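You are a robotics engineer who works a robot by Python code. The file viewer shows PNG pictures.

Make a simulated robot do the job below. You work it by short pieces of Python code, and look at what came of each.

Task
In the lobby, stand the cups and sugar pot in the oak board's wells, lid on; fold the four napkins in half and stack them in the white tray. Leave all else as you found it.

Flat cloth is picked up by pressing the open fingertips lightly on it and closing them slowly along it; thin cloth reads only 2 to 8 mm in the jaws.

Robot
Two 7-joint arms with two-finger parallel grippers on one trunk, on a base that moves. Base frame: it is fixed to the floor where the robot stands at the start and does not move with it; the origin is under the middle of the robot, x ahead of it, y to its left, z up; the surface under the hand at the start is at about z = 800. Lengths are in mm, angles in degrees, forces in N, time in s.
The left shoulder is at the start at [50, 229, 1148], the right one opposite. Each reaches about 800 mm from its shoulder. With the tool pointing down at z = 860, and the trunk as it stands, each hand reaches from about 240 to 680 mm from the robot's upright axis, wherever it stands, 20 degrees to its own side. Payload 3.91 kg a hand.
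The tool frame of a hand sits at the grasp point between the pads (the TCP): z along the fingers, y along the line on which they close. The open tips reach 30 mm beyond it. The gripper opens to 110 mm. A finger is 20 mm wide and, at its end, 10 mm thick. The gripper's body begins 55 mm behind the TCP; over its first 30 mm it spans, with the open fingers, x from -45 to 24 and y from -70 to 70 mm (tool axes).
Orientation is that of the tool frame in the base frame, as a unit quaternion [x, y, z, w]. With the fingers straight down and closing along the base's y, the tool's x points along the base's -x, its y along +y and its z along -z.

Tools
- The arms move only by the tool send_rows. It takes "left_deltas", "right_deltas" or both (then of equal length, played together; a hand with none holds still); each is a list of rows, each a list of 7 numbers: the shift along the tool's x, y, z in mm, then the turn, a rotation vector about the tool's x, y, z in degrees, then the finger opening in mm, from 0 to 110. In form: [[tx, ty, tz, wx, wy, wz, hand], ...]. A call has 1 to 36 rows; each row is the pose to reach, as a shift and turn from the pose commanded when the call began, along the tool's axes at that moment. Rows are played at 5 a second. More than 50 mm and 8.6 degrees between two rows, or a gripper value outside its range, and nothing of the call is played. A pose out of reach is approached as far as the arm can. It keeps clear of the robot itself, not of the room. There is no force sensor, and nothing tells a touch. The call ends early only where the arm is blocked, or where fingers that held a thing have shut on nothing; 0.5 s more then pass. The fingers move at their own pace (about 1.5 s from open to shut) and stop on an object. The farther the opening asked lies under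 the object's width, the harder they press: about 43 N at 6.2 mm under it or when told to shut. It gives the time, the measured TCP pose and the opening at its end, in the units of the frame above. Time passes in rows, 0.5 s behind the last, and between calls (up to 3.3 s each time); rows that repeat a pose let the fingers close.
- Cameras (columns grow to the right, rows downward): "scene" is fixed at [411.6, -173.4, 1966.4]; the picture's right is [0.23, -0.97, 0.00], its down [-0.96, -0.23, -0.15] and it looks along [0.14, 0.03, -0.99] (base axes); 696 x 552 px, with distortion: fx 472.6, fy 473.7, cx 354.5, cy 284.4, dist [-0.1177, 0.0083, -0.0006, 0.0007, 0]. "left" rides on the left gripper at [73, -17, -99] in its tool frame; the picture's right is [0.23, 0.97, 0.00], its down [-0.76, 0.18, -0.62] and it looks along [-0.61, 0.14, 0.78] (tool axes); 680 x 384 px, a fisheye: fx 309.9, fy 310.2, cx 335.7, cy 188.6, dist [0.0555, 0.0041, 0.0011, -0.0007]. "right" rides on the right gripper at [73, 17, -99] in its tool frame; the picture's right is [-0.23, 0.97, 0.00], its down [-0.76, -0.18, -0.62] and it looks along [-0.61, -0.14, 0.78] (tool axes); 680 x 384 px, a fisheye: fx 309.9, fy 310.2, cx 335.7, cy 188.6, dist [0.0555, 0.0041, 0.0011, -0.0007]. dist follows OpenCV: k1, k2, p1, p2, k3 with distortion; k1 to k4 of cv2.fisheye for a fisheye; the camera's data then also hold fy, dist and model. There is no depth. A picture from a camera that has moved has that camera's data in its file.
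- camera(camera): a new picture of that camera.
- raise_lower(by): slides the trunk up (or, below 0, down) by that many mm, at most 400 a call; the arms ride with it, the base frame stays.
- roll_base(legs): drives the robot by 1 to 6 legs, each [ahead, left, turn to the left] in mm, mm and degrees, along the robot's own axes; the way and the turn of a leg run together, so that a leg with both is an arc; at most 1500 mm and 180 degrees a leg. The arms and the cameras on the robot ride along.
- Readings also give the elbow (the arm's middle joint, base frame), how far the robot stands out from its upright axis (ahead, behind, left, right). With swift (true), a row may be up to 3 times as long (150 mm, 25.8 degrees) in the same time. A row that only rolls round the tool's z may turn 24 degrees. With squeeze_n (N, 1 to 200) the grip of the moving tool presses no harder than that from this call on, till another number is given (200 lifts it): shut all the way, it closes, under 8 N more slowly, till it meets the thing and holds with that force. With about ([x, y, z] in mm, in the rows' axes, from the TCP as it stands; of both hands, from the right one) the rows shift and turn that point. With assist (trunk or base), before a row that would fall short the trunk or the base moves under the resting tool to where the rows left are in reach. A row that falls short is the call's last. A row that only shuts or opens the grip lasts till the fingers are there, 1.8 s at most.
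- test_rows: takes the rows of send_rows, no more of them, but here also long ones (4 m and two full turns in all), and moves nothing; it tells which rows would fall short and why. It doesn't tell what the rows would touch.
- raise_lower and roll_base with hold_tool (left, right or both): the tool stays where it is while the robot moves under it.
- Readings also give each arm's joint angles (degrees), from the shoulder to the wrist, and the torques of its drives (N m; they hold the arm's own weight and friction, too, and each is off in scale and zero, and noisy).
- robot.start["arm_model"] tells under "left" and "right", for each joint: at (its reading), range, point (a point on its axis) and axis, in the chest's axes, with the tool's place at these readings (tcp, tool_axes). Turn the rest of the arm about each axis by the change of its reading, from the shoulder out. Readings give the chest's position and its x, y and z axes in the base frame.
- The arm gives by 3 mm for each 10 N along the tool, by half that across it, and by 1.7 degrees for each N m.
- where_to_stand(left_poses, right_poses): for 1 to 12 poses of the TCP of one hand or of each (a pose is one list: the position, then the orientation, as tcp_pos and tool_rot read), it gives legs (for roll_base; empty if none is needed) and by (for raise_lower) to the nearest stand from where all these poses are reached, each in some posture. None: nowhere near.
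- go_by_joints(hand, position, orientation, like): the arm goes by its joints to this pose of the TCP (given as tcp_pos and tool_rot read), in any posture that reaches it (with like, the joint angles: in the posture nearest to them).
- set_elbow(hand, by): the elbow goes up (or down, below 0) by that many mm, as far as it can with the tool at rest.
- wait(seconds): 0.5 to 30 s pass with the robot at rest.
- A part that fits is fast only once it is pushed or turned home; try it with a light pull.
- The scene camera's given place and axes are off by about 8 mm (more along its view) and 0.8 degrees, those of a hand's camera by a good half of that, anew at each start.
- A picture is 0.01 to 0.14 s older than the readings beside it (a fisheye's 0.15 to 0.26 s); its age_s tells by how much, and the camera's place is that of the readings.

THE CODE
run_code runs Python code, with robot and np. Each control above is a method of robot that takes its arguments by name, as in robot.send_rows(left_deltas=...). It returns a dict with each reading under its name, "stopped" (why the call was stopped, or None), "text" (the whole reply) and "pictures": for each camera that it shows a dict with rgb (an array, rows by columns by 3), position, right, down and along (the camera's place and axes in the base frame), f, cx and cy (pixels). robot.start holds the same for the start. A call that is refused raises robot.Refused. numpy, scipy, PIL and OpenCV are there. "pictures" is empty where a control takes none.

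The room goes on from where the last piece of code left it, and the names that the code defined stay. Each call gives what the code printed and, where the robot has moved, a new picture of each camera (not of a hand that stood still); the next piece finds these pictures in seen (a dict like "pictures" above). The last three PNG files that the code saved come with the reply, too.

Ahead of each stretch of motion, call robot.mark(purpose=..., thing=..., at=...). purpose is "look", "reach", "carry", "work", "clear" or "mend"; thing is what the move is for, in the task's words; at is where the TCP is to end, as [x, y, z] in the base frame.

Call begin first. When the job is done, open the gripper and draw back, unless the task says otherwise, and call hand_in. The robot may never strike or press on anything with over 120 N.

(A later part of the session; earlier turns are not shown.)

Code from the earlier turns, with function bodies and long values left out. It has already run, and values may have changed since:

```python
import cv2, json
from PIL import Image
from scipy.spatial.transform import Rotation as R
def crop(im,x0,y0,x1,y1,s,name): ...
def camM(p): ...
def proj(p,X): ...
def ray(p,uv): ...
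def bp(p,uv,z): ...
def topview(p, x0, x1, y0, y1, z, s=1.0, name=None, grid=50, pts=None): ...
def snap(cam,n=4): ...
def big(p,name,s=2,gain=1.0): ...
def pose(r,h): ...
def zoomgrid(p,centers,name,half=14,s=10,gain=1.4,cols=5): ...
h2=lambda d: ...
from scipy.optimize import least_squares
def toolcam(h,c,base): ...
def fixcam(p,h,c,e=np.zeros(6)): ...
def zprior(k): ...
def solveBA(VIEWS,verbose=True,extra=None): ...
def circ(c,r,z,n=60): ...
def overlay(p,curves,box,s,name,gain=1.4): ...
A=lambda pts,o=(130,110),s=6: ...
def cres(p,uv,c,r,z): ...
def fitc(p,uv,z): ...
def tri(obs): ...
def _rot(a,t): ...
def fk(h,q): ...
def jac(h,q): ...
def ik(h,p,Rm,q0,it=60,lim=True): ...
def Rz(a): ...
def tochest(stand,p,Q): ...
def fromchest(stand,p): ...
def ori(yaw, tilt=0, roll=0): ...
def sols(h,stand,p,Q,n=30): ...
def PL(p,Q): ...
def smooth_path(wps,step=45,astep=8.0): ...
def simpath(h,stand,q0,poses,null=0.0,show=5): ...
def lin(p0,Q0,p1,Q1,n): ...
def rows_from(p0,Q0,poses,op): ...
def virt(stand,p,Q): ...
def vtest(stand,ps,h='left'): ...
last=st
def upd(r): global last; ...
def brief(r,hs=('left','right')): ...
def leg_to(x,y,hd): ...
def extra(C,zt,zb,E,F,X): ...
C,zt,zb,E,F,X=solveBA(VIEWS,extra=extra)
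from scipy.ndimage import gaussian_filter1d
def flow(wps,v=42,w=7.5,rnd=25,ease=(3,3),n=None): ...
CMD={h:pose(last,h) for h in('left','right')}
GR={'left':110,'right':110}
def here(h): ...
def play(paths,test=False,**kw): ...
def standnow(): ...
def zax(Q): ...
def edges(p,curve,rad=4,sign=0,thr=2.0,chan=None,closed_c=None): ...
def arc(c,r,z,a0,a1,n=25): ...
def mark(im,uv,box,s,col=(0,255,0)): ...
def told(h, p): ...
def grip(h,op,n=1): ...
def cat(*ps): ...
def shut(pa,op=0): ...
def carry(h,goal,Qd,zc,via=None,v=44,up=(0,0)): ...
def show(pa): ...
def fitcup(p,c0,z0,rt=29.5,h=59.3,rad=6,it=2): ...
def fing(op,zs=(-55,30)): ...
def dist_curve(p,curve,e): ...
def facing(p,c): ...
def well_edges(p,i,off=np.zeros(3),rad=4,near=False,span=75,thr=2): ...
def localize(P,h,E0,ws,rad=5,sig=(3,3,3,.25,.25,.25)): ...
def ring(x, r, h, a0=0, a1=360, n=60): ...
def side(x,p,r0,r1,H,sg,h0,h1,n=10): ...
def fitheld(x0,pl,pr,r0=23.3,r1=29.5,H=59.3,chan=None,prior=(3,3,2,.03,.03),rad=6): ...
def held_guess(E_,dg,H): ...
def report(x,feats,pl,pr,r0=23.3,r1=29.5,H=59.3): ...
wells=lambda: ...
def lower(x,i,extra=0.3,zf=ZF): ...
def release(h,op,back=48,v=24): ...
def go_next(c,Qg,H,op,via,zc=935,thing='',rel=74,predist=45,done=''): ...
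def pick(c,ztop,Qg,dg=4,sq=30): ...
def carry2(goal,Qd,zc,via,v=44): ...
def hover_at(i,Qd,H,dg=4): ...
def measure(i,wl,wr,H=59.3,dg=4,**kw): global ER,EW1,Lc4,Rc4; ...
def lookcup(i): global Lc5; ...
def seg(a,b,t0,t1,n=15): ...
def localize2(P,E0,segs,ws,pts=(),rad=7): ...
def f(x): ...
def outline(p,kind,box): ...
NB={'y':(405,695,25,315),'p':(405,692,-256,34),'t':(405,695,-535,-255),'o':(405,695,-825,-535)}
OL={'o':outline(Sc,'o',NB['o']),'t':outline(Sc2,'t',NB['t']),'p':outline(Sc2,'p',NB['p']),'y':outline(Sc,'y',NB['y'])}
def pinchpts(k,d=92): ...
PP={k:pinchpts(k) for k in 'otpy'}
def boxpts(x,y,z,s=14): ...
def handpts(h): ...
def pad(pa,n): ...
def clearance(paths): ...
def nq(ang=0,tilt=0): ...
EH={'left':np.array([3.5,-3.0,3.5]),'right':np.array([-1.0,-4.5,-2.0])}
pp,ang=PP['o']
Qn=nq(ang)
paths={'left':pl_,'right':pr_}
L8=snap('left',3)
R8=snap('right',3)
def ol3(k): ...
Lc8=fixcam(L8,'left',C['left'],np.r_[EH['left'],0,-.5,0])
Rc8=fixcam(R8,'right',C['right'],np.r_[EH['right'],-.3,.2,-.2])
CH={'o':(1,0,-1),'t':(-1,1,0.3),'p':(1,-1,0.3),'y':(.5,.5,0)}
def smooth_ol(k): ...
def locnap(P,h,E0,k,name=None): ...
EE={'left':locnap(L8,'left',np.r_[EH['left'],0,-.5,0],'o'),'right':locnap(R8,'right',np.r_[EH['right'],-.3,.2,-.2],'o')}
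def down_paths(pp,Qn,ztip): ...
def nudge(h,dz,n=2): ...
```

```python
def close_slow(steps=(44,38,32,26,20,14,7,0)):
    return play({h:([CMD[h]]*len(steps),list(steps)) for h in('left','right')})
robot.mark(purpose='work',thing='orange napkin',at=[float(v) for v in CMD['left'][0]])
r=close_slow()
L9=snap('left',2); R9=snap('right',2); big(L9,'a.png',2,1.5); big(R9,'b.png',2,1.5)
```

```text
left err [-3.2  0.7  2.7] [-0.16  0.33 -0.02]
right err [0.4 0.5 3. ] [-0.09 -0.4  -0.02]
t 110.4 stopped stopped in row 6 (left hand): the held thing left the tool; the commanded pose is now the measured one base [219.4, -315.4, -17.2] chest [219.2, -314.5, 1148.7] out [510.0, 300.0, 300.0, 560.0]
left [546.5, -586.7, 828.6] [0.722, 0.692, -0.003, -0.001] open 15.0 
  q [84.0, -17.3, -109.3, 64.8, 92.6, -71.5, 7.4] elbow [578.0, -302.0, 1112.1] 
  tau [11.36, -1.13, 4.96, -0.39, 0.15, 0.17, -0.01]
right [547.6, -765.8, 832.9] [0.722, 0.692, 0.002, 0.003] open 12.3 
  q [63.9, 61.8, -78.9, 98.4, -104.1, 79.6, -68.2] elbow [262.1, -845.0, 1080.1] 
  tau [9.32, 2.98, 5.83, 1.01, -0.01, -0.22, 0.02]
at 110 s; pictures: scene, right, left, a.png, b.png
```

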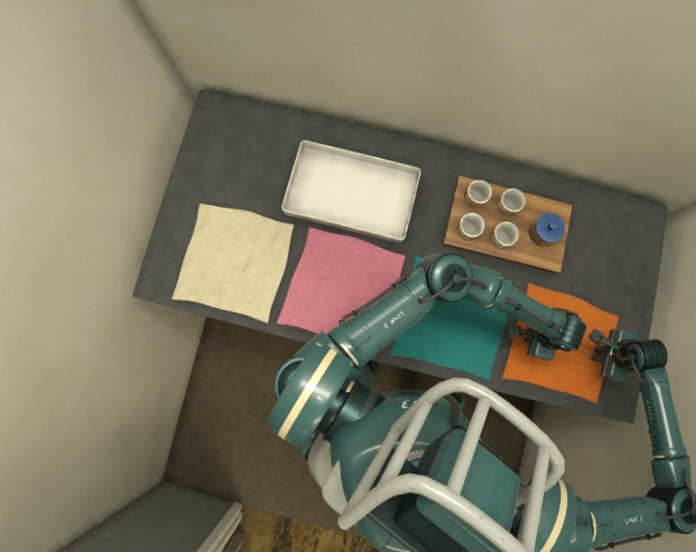

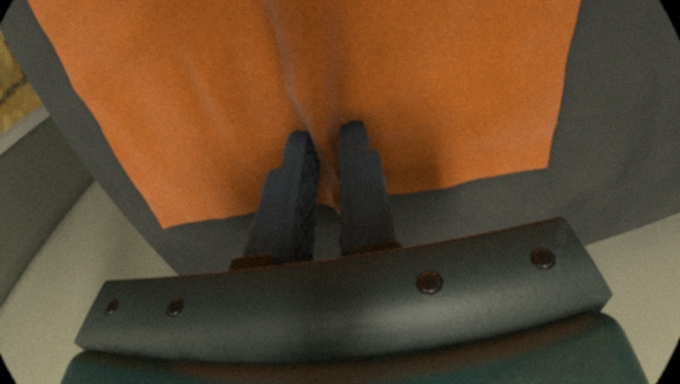

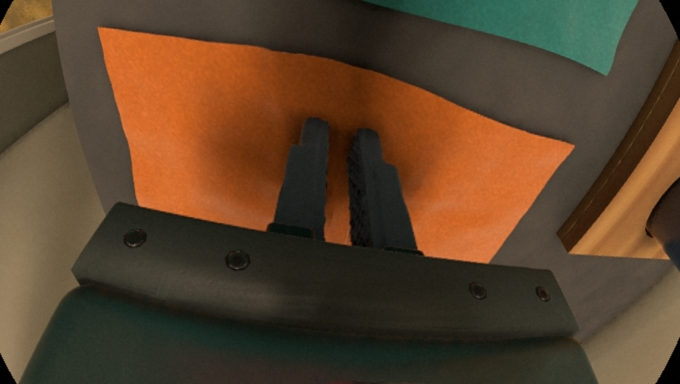

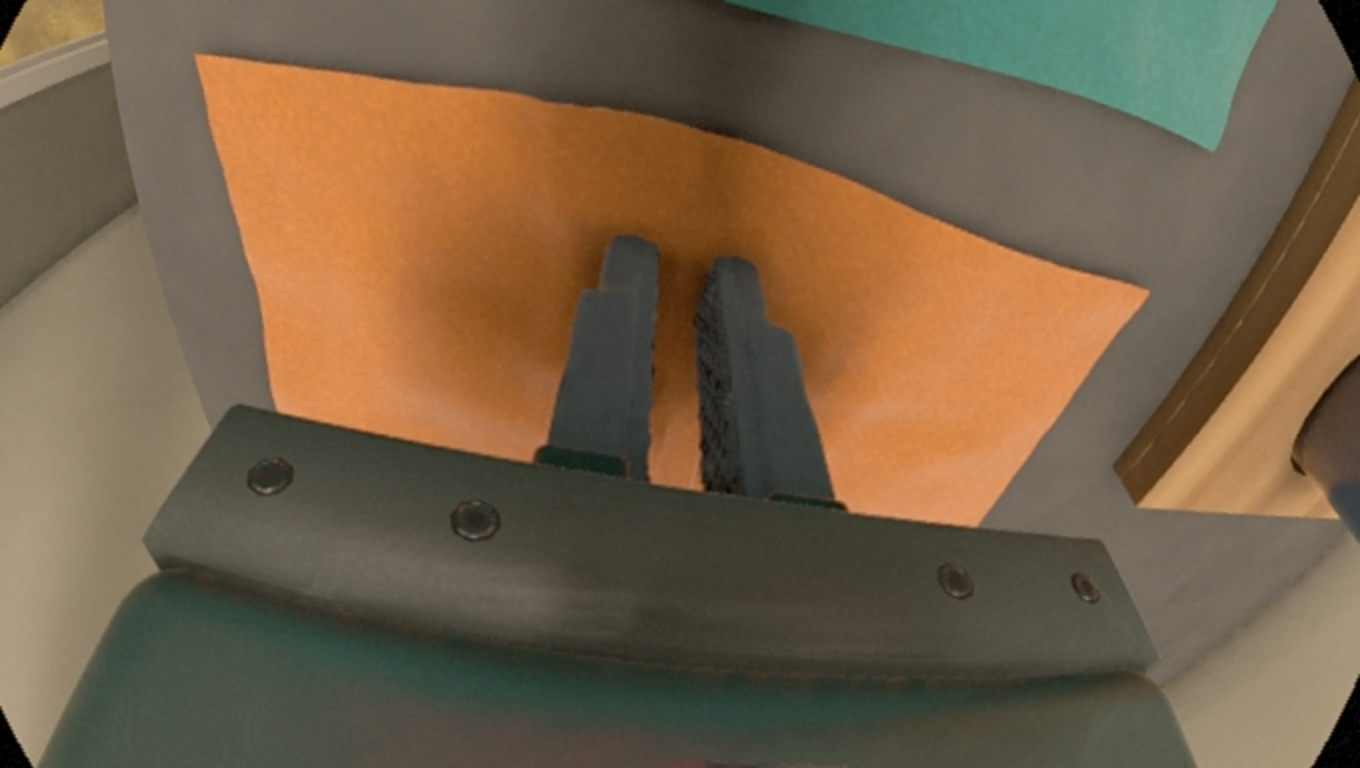

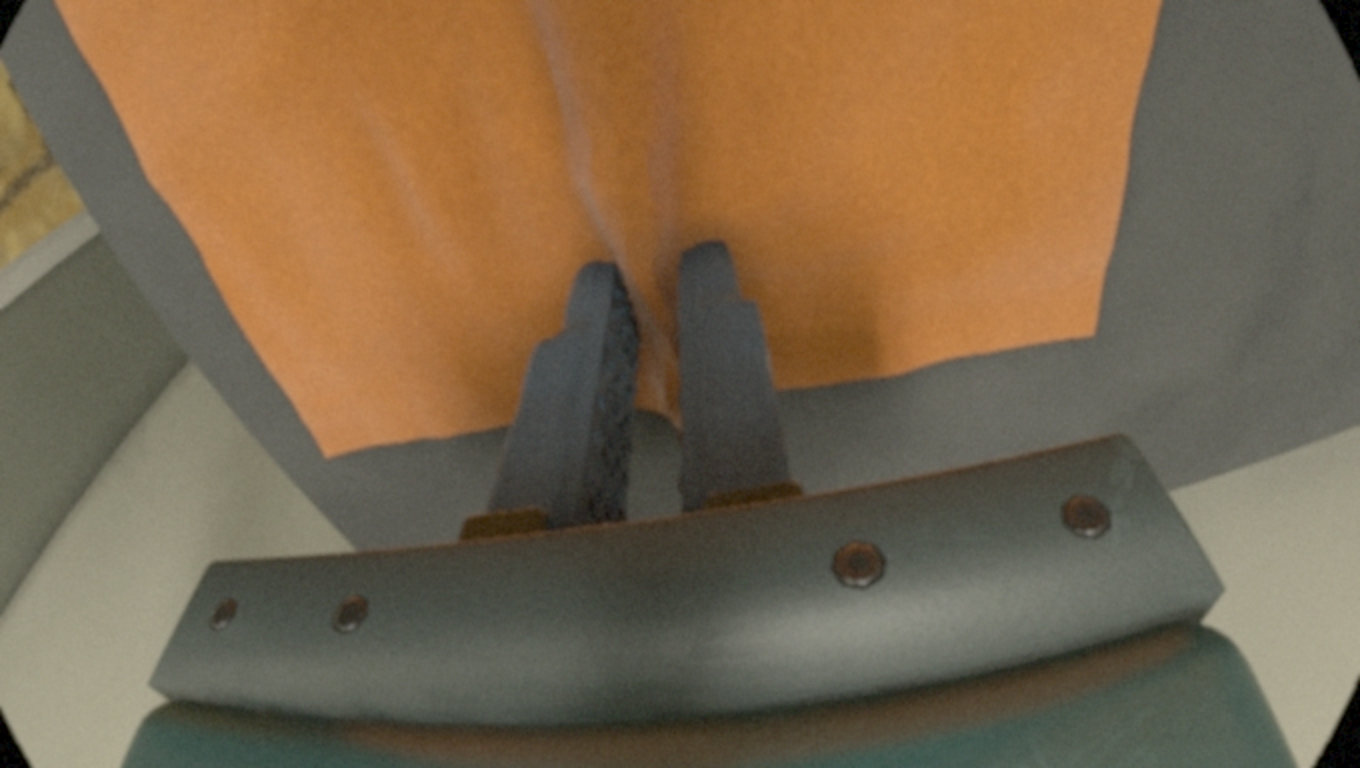

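```python
print(r['text'][:900])
Lc9=fixcam(L9,'left',C['left'],EE['left']); Rc9=fixcam(R9,'right',C['right'],EE['right'])
a=topview(Lc9,400,700,-830,-520,zt+2,2.2,pts=OL['o'][::25]); b=topview(Rc9,400,700,-830,-520,zt+2,2.2,pts=OL['o'][::25])
Image.fromarray(np.hstack([a,b])).save('a.png')
def contrast(p,box,s,name):
    x0,y0,x1,y1=box; g=p['rgb'][y0:y1,x0:x1].astype(float); lo,hi=np.percentile(g,1),np.percentile(g,99.5); g=np.clip((g-lo)/(hi-lo),0,1)**0.7*255
    Image.fromarray(cv2.resize(g.astype(np.uint8),None,fx=s,fy=s,interpolation=cv2.INTER_CUBIC)).save(name)
contrast(snap('left',5),(240,40,450,260),5,'b.png')
S9=fixcam(snap('scene',3),'scene',C['scene']); topview(S9,390,710,-850,-510,zt+2,3,'c.png',pts=OL['o'][::25]);
```

```text
time_s: 110.4
left_tcp_pos: [546.5, -586.7, 828.6]
left_tool_rot: [0.722, 0.692, -0.003, -0.001]
left_opening: 15.0
left_joint angles: [84.0, -17.3, -109.3, 64.8, 92.6, -71.5, 7.4]
left_joint torques: [11.36, -1.13, 4.96, -0.39, 0.15, 0.17, -0.01]
left_elbow: [578.0, -302.0, 1112.1]
right_tcp_pos: [547.6, -765.8, 832.9]
right_tool_rot: [0.722, 0.692, 0.002, 0.003]
right_opening: 12.3
right_joint angles: [63.9, 61.8, -78.9, 98.4, -104.1, 79.6, -68.2]
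right_joint torques: [9.32, 2.98, 5.83, 1.01, -0.01, -0.22, 0.02]
right_elbow: [262.1, -845.0, 1080.1]
left joints allow a turn about the tool's z of: [180.0, -160.0]
right joints allow a turn about the tool's z of: [240.0, -100.0]
trunk travel left (down, up): [-369.0, 134.0]
robot x, y, heading: [219.4, -315.4, -17.2]
stands out: [510.0, 300.0, 300.0, 560.0]
chest position: [219.2, -314.5, 1148.7]
chest axes: [[0.9546, -0.2978, 0.0003], [0.
at 110 s; pictures: a.png, b.png, c.png
```

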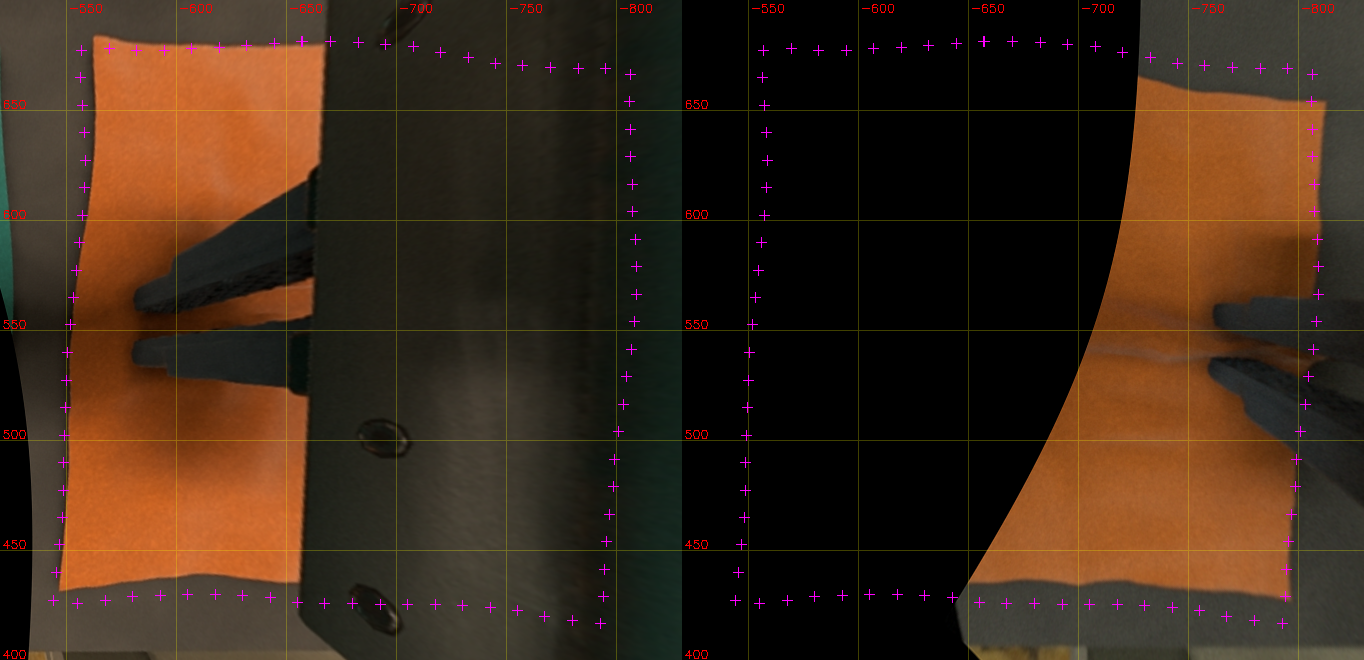

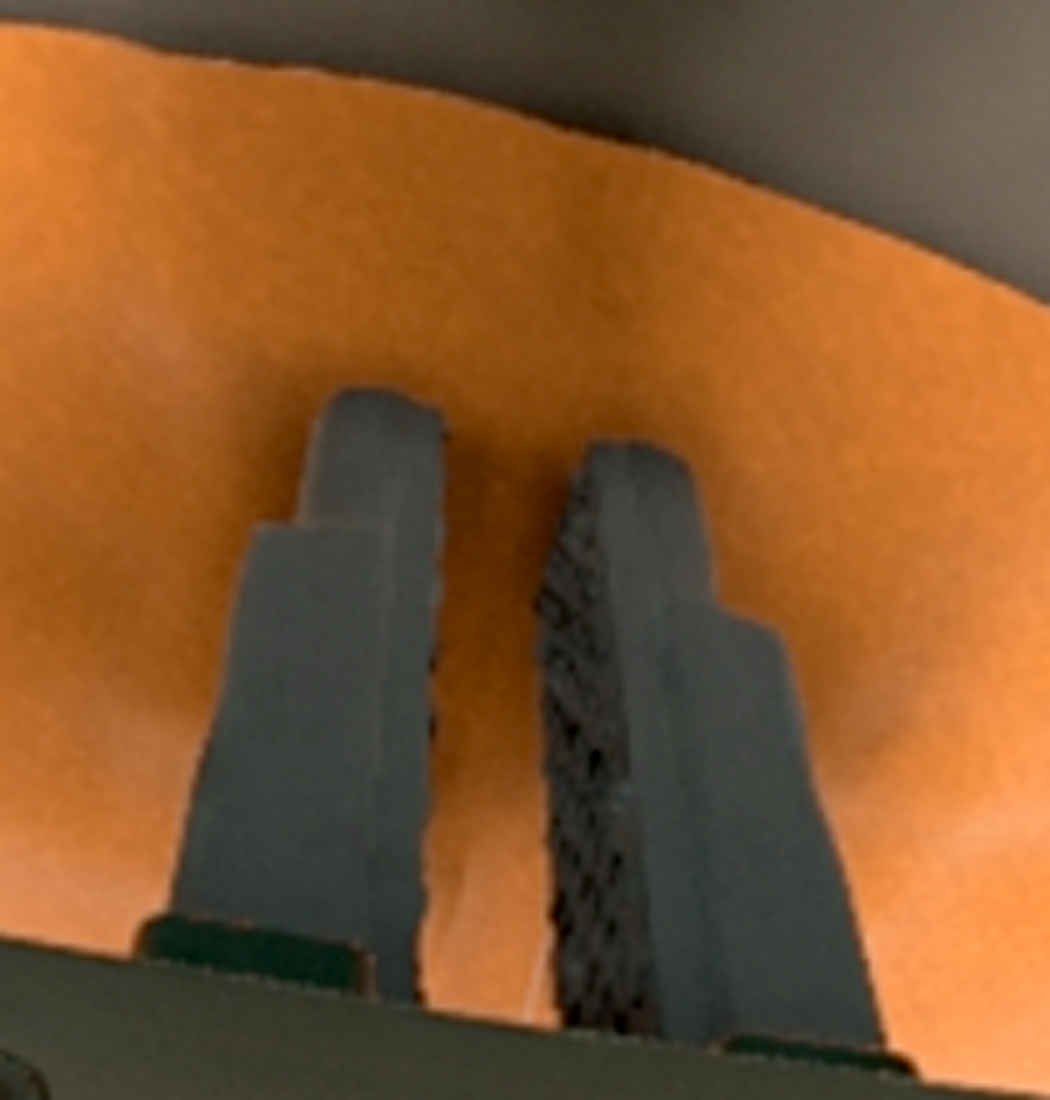

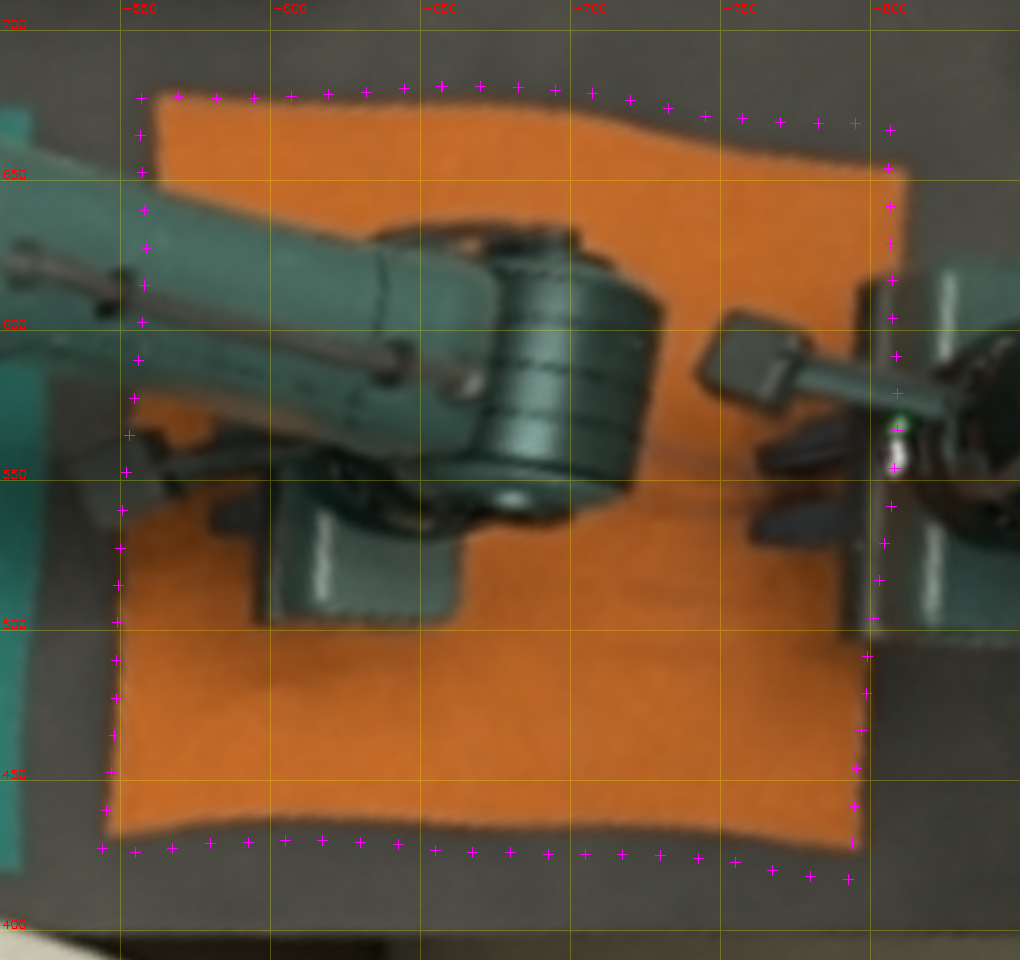

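```python
for h in CMD: CMD[h]=(pose(last,h)[0]-({'left':np.array([-0.8,1.2,0]),'right':np.array([-0.2,0.2,0])}[h]),Qn)
# the commanded pose is the measured one: keep rows relative to it
for h in CMD: CMD[h]=pose(last,h)
robot.mark(purpose='mend',thing='orange napkin',at=[558.,-590.,830.])
pl0,Ql,_=here('left'); pr0,Qr,_=here('right')
Ql2=R.from_euler('y',0.5,degrees=True)*Qn
tl=np.r_[np.array([557,-589.5])-EE['left'][:2]+[0.4,-0.6],828.4]
L_=([(pl0+[0,0,5],Ql),(pl0+[1,0,8],Ql),((pl0+tl)/2+[0,0,9],Ql2),(tl+[0,0,9],Ql2),(tl+[0,0,8],Ql2),(tl+[0,0,7],Ql2),(tl+[0,0,5],Ql2),(tl+[0,0,2],Ql2),(tl-[0,0,1],Ql2),(tl-[0,0,3],Ql2)],[15,15,72,72,72,72,72,72,72,72])
R_=([(pr0-[0,0,2],Qr)]*10,[12,12,8,8,4,0,0,0,0,0])
r=play({'left':L_,'right':R_})
L9=snap('left',2); R9=snap('right',2); contrast(L9,(200,40,480,260),4,'a.png'); contrast(R9,(220,0,440,260),4,'b.png')
```

```text
left err [-0.4  0.4  3. ] [-0.31 -0.01 -0.1 ]
right err [-0.3  0.1  1.9] [-0.16  0.   -0.16]
t 113.1 stopped None base [219.4, -315.4, -17.2] chest [218.7, -314.0, 1149.0] out [500.0, 300.0, 300.0, 560.0]
left [552.7, -587.9, 828.4] [0.722, 0.691, -0.005, -0.001] open 72.3 
  q [83.4, -17.2, -108.8, 63.1, 92.4, -71.9, 5.7] elbow [577.0, -302.1, 1108.8] 
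  tau [9.41, -0.69, 3.48, -0.15, 0.02, 0.04, -0.05]
right [547.3, -765.7, 832.8] [0.723, 0.691, 0.001, 0.004] open 2.1 
  q [63.8, 61.8, -78.9, 98.4, -104.2, 79.5, -68.1] elbow [262.1, -845.0, 1080.1] 
  tau [8.34, 2.0, 4.8, 0.22, -0.05, -0.52, 0.07]
at 113 s; pictures: scene, right, left, a.png, b.png
```

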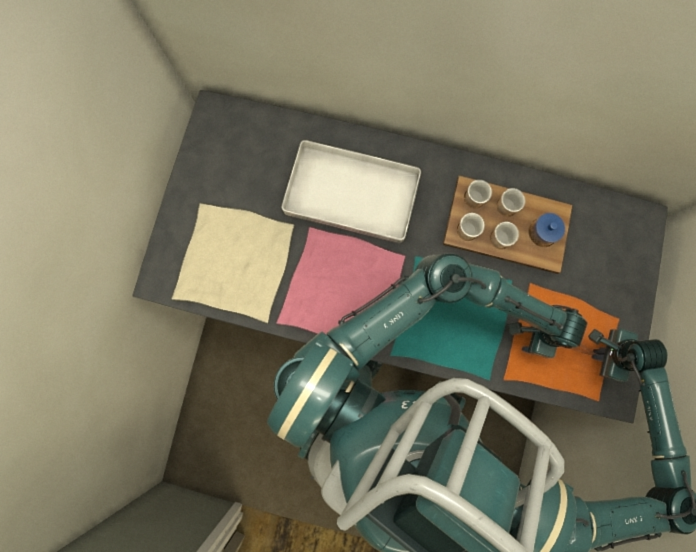

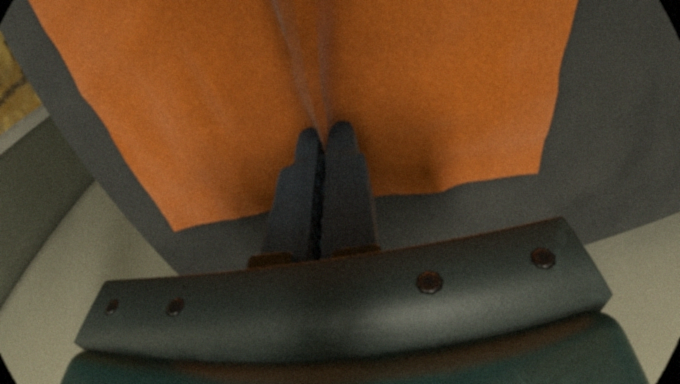

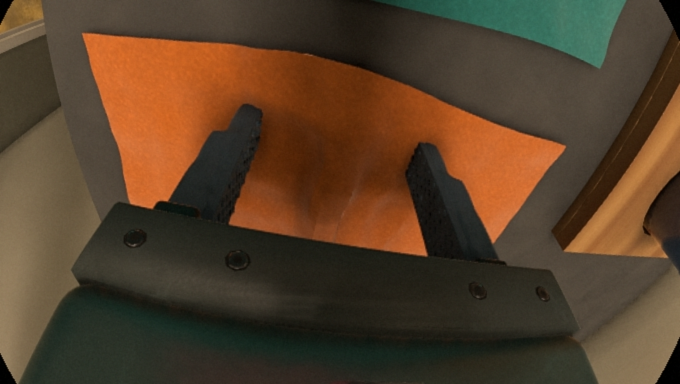

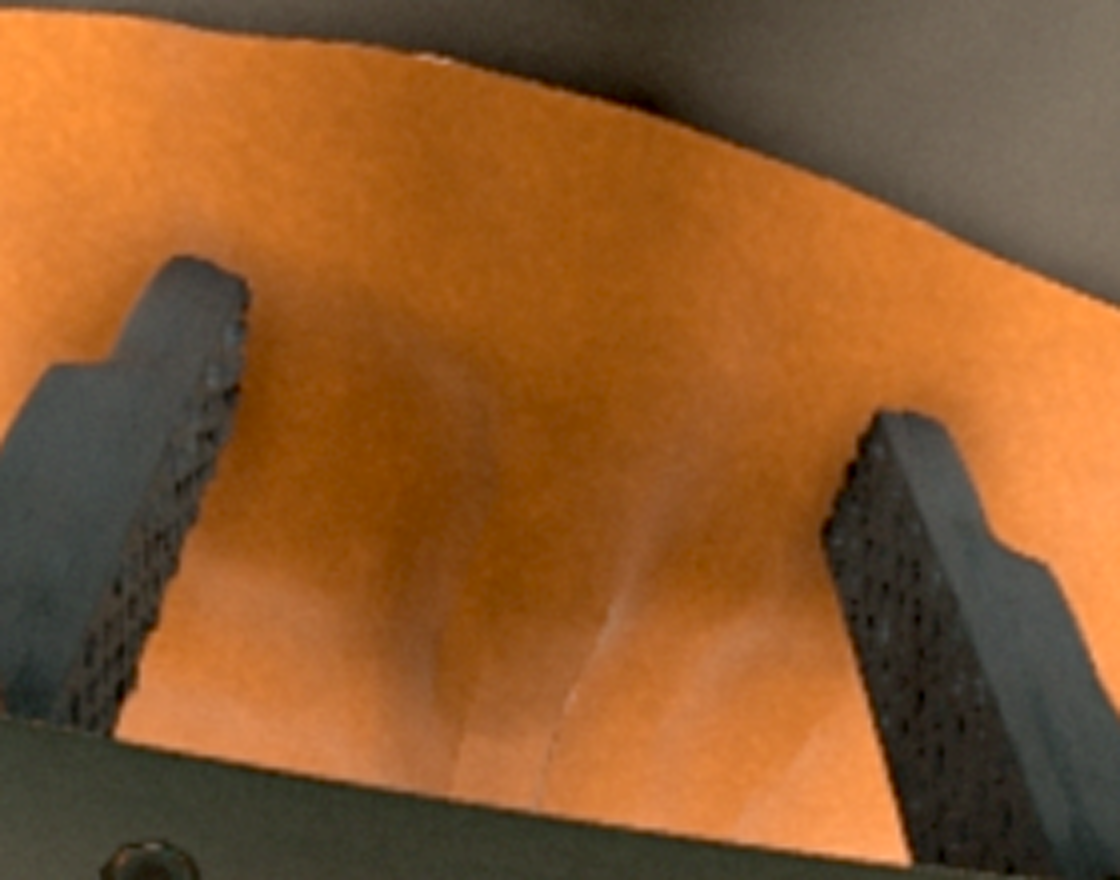

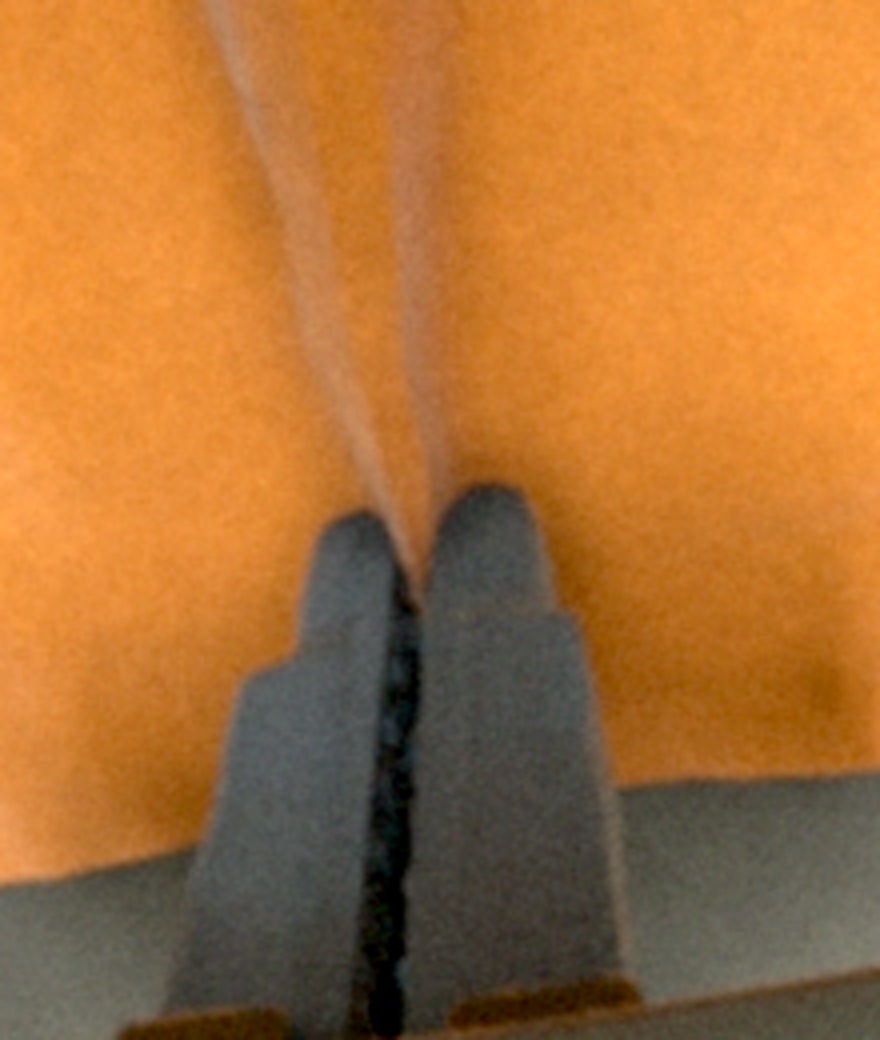

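```python
def ramp(h,w0,step=4.0,dz=0.0):
    ops=list(np.arange(w0-step,3.5,-step))+[0]; p0,Q0,g=here(h); n=len(ops)
    return ([(p0-[0,0,dz*(i+1)/n],Q0) for i in range(n)],ops)
r=play({'left':ramp('left',72,4,1.0)})
def views(k,name='a.png',box=None,s=2.2):
    global L9,R9,Lc9,Rc9
    L9=snap('left',2); R9=snap('right',2)
    Lc9=fixcam(L9,'left',C['left'],EE['left']); Rc9=fixcam(R9,'right',C['right'],EE['right'])
    b=box or (400,700,NB[k][2]-5,NB[k][3]+15)
    Image.fromarray(np.hstack([topview(p,*b,zt+2,s,pts=OL[k][::25]) for p in(Lc9,Rc9)])).save(name)
views('o'); contrast(L9,(200,40,480,260),4,'b.png')
```

```text
left err [-0.6 -0.3  4. ] [-0.4  -0.25  0.15]
t 117.6 stopped None base [219.4, -315.4, -17.2] chest [218.6, -314.1, 1148.9] out [500.0, 300.0, 300.0, 560.0]
left [552.5, -588.6, 828.4] [0.721, 0.693, -0.004, 0.001] open 2.1 
  q [83.2, -17.3, -108.6, 63.1, 92.0, -71.9, 6.2] elbow [577.3, -302.0, 1108.1] 
  tau [8.82, -0.25, 2.23, 0.04, 0.06, -0.25, 0.02]
at 118 s; pictures: scene, left, a.png, b.png
```

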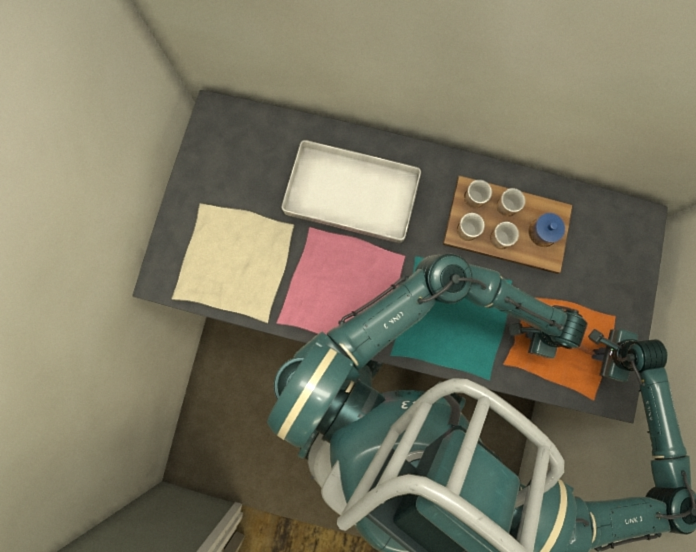

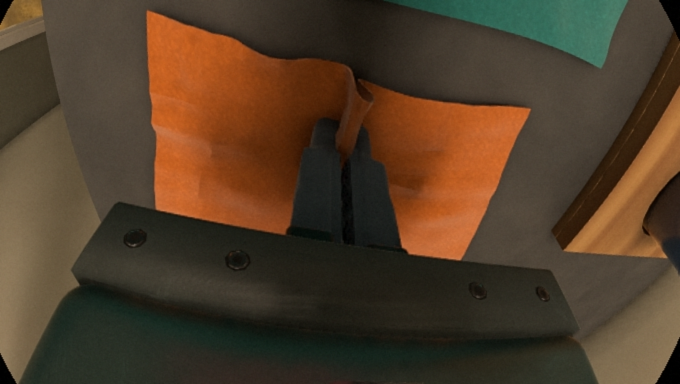

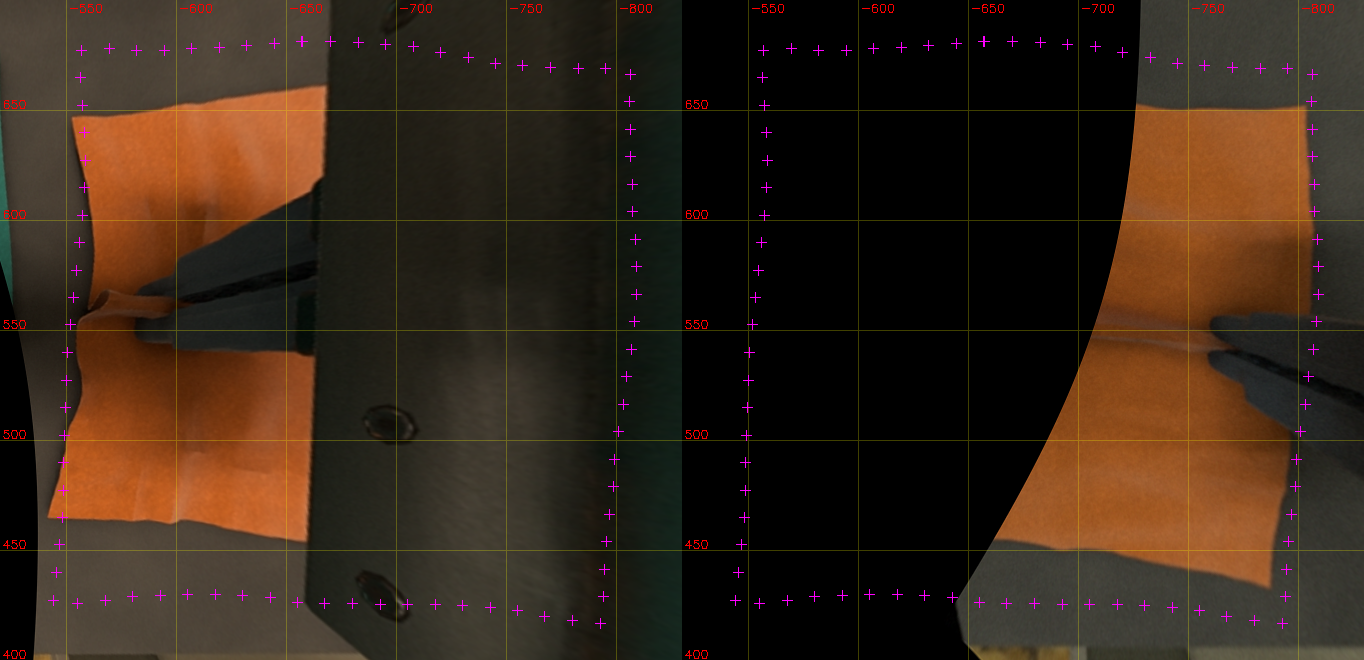

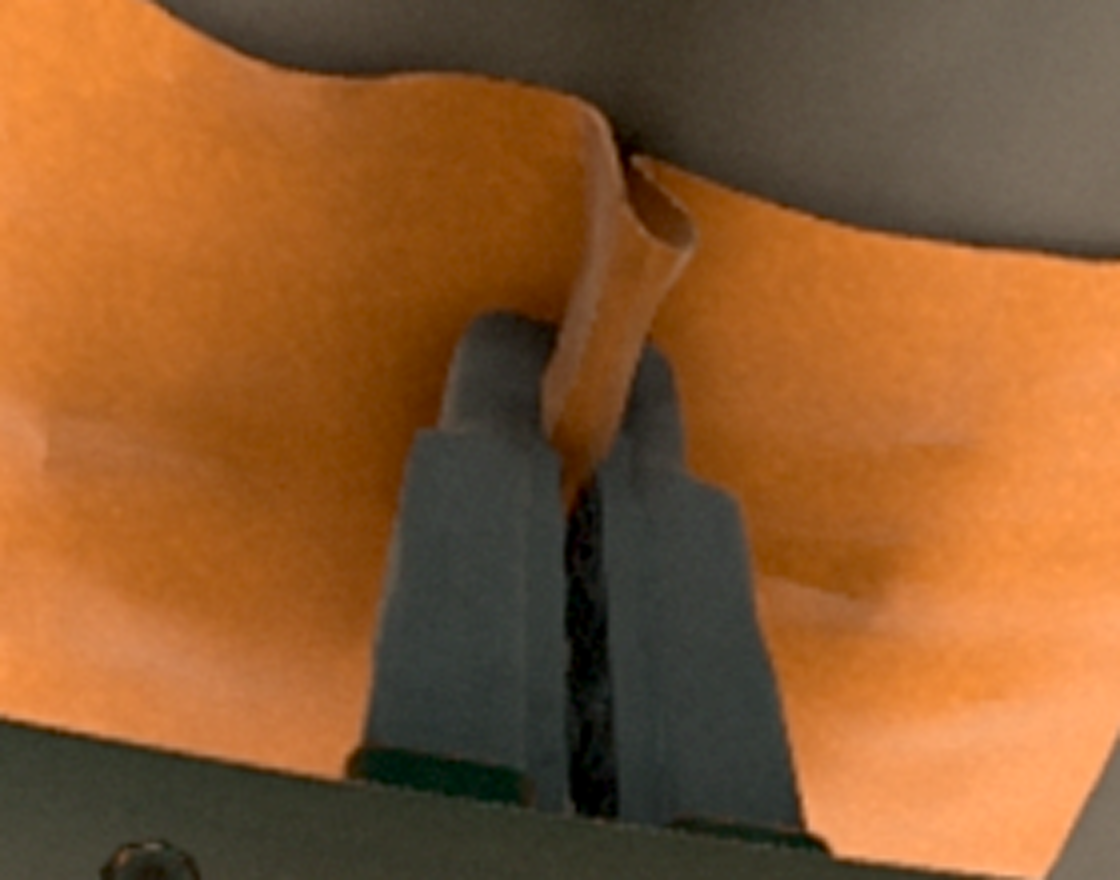

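```python
def tip(h,true=True):
    t,Q=pose(last,h); return t+30*zax(Q)+EE[h][:3]
def pair_frame(ang,tilt): return Rz(ang)*R.from_euler('y',-tilt,degrees=True)
def pair_rows(frames,hold,ops):
    """frames: list of (centre of fold line, rotation); hold[h]=(tip offset in that frame)"""
    out={}
    for h in hold:
        ps=[]
        for c,F_ in frames:
            Q=F_*ori(-90); ps.append((c+F_.apply(hold[h])-30*zax(Q)-EE[h][:3]-ERR[h],Q))
        out[h]=(ps,list(ops) if np.ndim(ops) else [ops]*len(ps))
    return out
ERR={'left':np.array([-0.5,0.2,0]),'right':np.array([-0.3,0.1,0])}
tl,tr=tip('left'),tip('right'); dd=np.linalg.norm((tl-tr)[:2]); a0=np.degrees(np.arctan2(-(tl-tr)[0],(tl-tr)[1])); print(tl,tr,dd,a0)
c0=(tl+tr)/2; c0[2]=zt+1
INJ={'left':30.5,'right':19.5}
hold0={'left':np.array([0,dd/2,tl[2]-c0[2]]),'right':np.array([0,-dd/2,tr[2]-c0[2]])}
HOLD={'left':np.array([0,dd/2,-5.5]),'right':np.array([0,-dd/2,5.5])}
fr,_=flow([(c0,pair_frame(a0,0),0),(c0+[0,0,125],pair_frame(a0,0),0),(np.array([550,-600,965.]),pair_frame(-8,0),0)],v=26,ease=(4,3),rnd=20)
pa=pair_rows(fr,HOLD,0); pb=pair_rows(fr,hold0,0)
for h in pa:
    for i in range(len(fr)):
        w=min(1,(i+1)/5); pa[h][0][i]=(pa[h][0][i][0]*w+pb[h][0][i][0]*(1-w),pa[h][0][i][1])
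show(pa['left']); show(pa['right'])
robot.mark(purpose='work',thing='orange napkin',at=[float(v) for v in pa['left'][0][-1][0]])
r=play(pa)
L9=snap('left',2); R9=snap('right',2); big(L9,'a.png',2,1.5); big(R9,'b.png',2,1.5)
```

```text
[ 556.62 -590.56  802.49] [ 545.67 -770.9   798.87] 180.6708386738656 -3.477288570276436
12 [[553, -589, 832], [553, -589, 841], [553, -589, 854], [553, -589, 873], [553, -589, 897], [553, -588, 922], [553, -581, 943], [555, -564, 957], [556, -543, 969], [558, -526, 977], [558, -515, 983], [559, -509, 985]]
12 [[548, -766, 839], [548, -766, 851], [548, -766, 868], [548, -766, 889], [548, -766, 916], [548, -765, 941], [547, -758, 962], [545, -741, 976], [543, -719, 988], [541, -702, 996], [540, -690, 1002], [540, -684, 1004]]
left err [-0.1 -0.1 -0.5] [ 0.1   0.24 -0.03]
right err [ 0.9 -0.3 -0.5] [0.25 0.06 0.13]
t 120.4 stopped None base [219.4, -315.4, -17.2] chest [219.3, -315.1, 1148.4] out [480.0, 300.0, 300.0, 550.0]
left [558.7, -509.1, 984.9] [0.755, 0.656, -0.001, -0.002] open 2.1 
  q [101.3, 0.8, -97.0, 90.6, 101.5, -83.2, 7.7] elbow [620.9, -217.0, 1207.2] 
  tau [12.99, 1.16, 5.53, -1.06, 0.14, -0.19, -0.06]
right [540.5, -684.8, 1003.9] [0.754, 0.657, 0.001, -0.002] open 2.1 
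  q [79.8, 57.9, -68.8, 112.7, -89.9, 103.5, -45.6] elbow [294.1, -842.9, 1123.0] 
  tau [11.22, 0.61, 6.49, -0.49, 0.14, -0.04, 0.11]
at 121 s; pictures: scene, right, left, a.png, b.png
```

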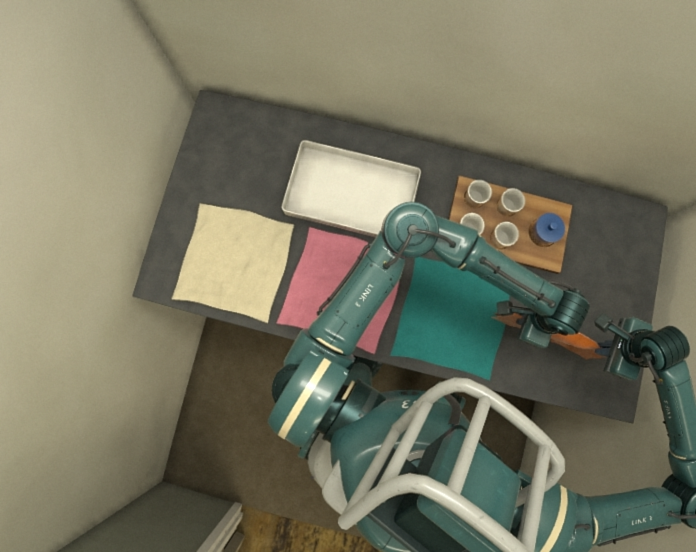

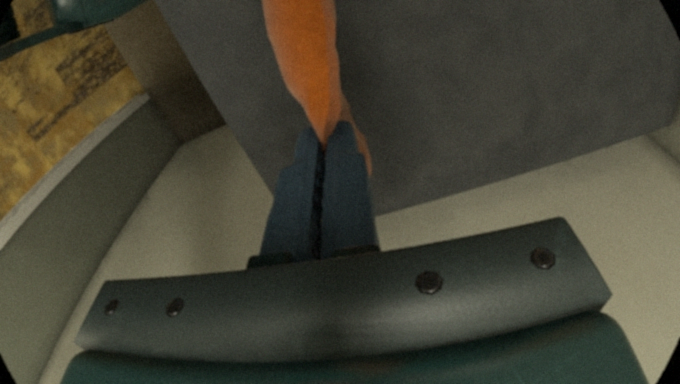

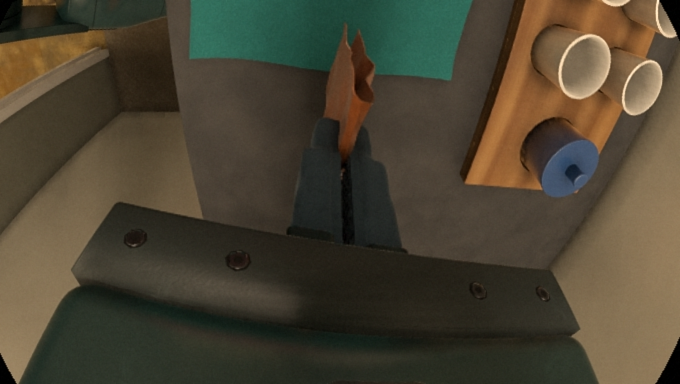

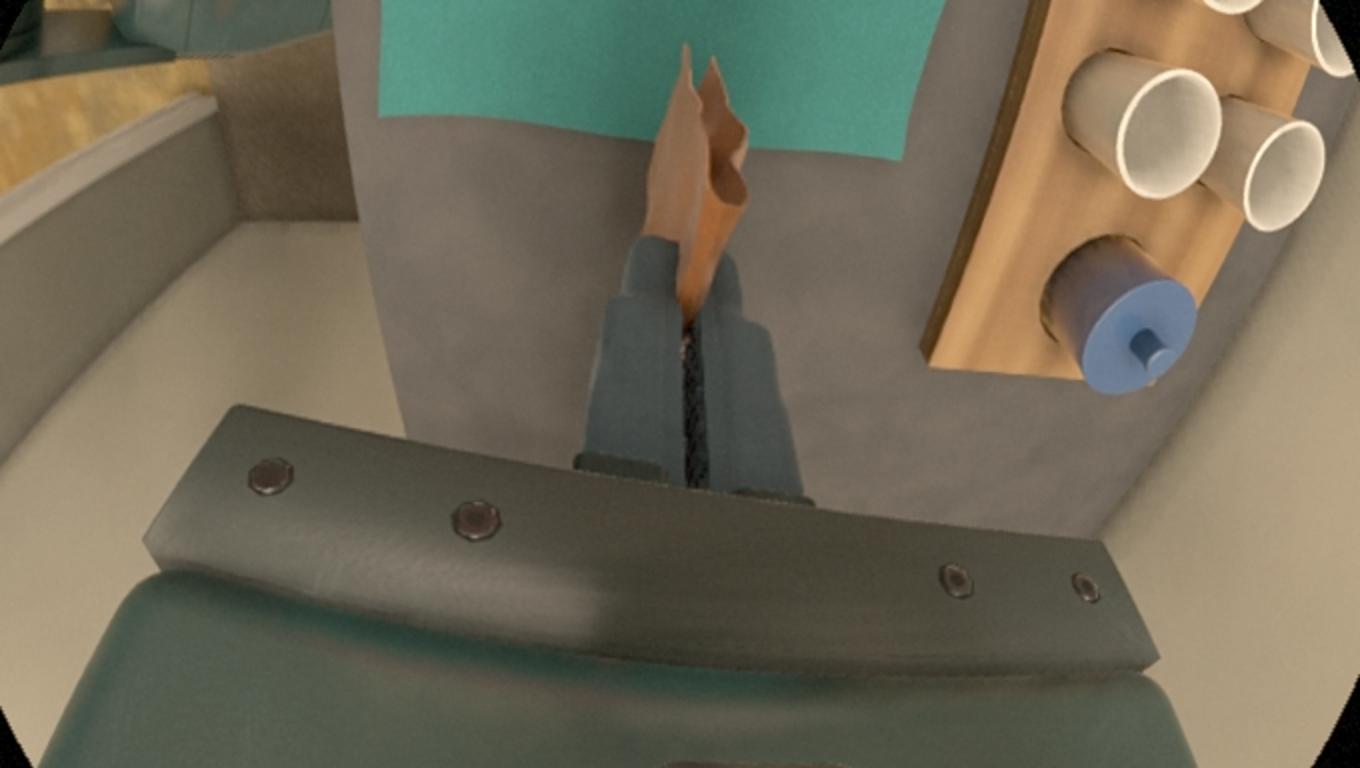

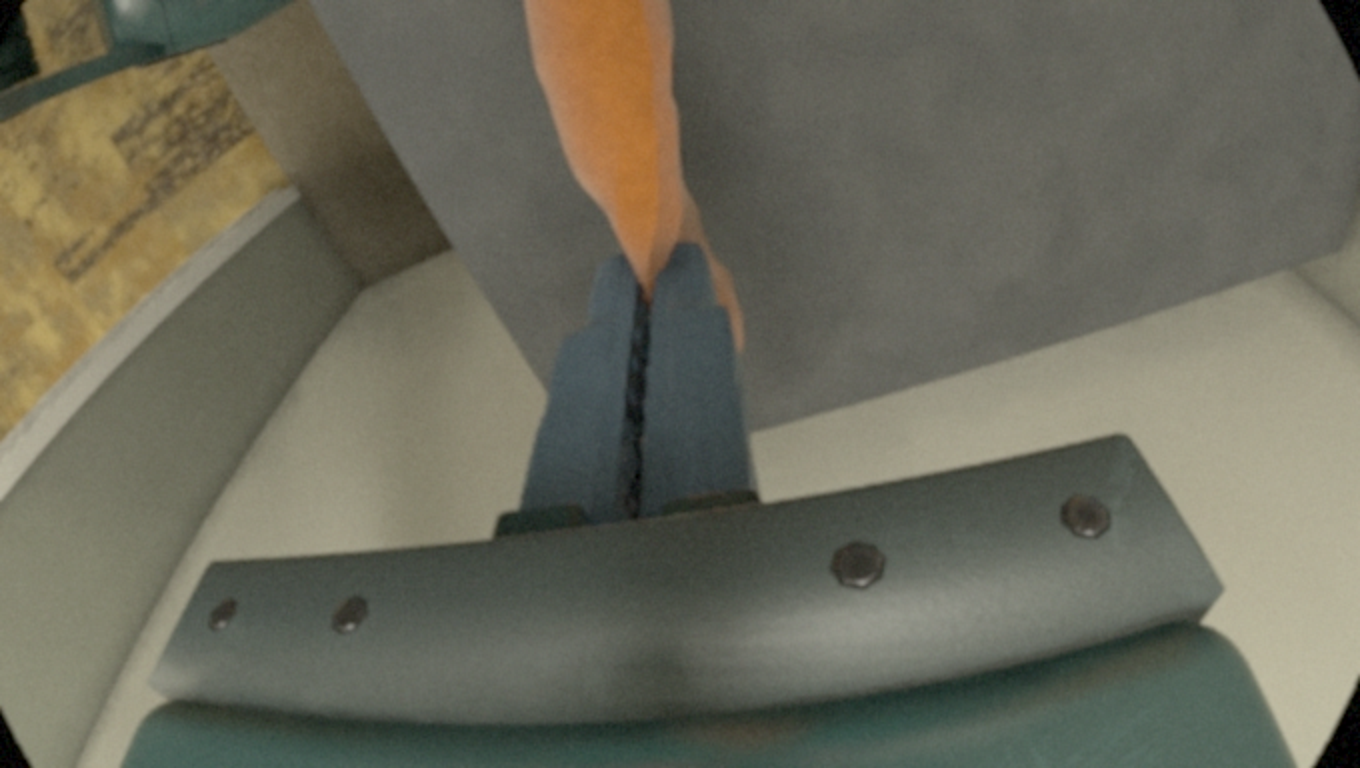

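```python
def reach_info(h,stand,tipp,Q):
    wr=np.array(tipp)-220*zax(Q); sh=fromchest(stand,[50,229 if h=='left' else -229,0]); d=np.linalg.norm(wr-sh)
    u=(wr-sh)/d; a=(311**2-301**2+d*d)/(2*d); rr=np.sqrt(max(311**2-a*a,0)); n=np.cross([0,0,1],u); n/=np.linalg.norm(n); n*=1 if h=='left' else -1
    el=sh+a*u+rr*n; q2=np.degrees(np.arcsin(Rz(-stand[2]).apply(el-sh)[1]/311))*(1 if h=='left' else -1)
    return '%s d%d el(%d,%d) q2 %d'%(h[0],d,el[0],el[1],q2)
for stand in ((208,-205,12,1148),(210,-170,8,1148),(205,-180,15,1148),(210,-160,0,1148)):
    print(stand)
    for k in 'tpy': print('  ',k,[reach_info(h,stand,np.r_[PP[k][0][h],800],nq()) for h in('left','right')])
    print('   tray',[reach_info(h,stand,[862,-75+s*92,905],nq(0,20)) for h,s in(('left',1),('right',-1))])
```

```text
(208, -205, 12, 1148)
   t ['l d494 el(510,-13) q2 -19', 'r d283 el(360,-716) q2 77']
   p ['l d371 el(426,242) q2 31', 'r d343 el(597,-496) q2 26']
   y ['l d428 el(262,328) q2 64', 'r d564 el(535,-220) q2 -27']
   tray ['l d578 el(505,122) q2 5', 'r d545 el(614,-413) q2 11']
(210, -170, 8, 1148)
   t ['l d506 el(522,-11) q2 -21', 'r d303 el(332,-690) q2 77']
   p ['l d361 el(462,256) q2 30', 'r d336 el(574,-500) q2 28']
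   y ['l d396 el(274,363) q2 69', 'r d545 el(544,-221) q2 -25']
   tray ['l d562 el(522,160) q2 10', 'r d544 el(601,-403) q2 10']
(205, -180, 15, 1148)
   t ['l d521 el(489,-16) q2 -27', 'r d286 el(332,-690) q2 73']
   p ['l d389 el(430,244) q2 23', 'r d320 el(595,-497) q2 35']
   y ['l d428 el(268,348) q2 58', 'r d534 el(566,-220) q2 -17']
   tray ['l d594 el(499,106) q2 -5', 'r d524 el(621,-418) q2 20']
(210, -160, 0, 1148)
   t ['l d490 el(553,-10) q2 -14', 'r d330 el(327,-684) q2 72']
   p ['l d333 el(491,264) q2 39', 'r d360 el(541,-501) q2 21']
   y ['l d367 el(277,372) q2 77', 'r d560 el(512,-218) q2 -33']
   tray ['l d530 el(544,194) q2 23', 'r d572 el(570,-375) q2 -2']
at 121 s; pictures: none, as the robot has not moved
```

```python
def roll_to(x,y,hd):
    old=last; errs={h:(pose(old,h)[0]-CMD[h][0]) for h in CMD}
    r=upd(robot.roll_base(legs=[leg_to(x,y,hd)])); brief(r)
    dz=Rz(r['robot x, y, heading'][2]-old['robot x, y, heading'][2])
    for h in CMD:
        CMD[h]=pose(r,h)
    return r
robot.mark(purpose='carry',thing='orange napkin',at=[765.,17.,835.])
r=roll_to(210,-215,3)
```

```text
t 122.5 stopped None base [210.6, -218.7, 3.2] chest [209.7, -217.2, 1148.5] out [480.0, 300.0, 300.0, 550.0]
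left [595.0, -279.0, 984.4] [0.626, 0.78, 0.0, 0.001] open 2.1 
  q [101.3, 0.9, -97.1, 91.0, 101.2, -82.9, 7.9] elbow [551.2, 17.2, 1206.9] 
  tau [12.98, 1.65, 5.61, -0.87, 0.02, -0.26, 0.03]
right [640.7, -450.4, 1003.8] [0.624, 0.782, -0.001, 0.0] open 2.1 
  q [79.9, 57.8, -68.9, 112.8, -90.2, 103.7, -45.5] elbow [466.0, -684.0, 1124.0] 
  tau [10.41, 1.55, 6.99, -0.02, 0.06, -0.21, -0.04]
at 123 s; pictures: scene, right, left
```

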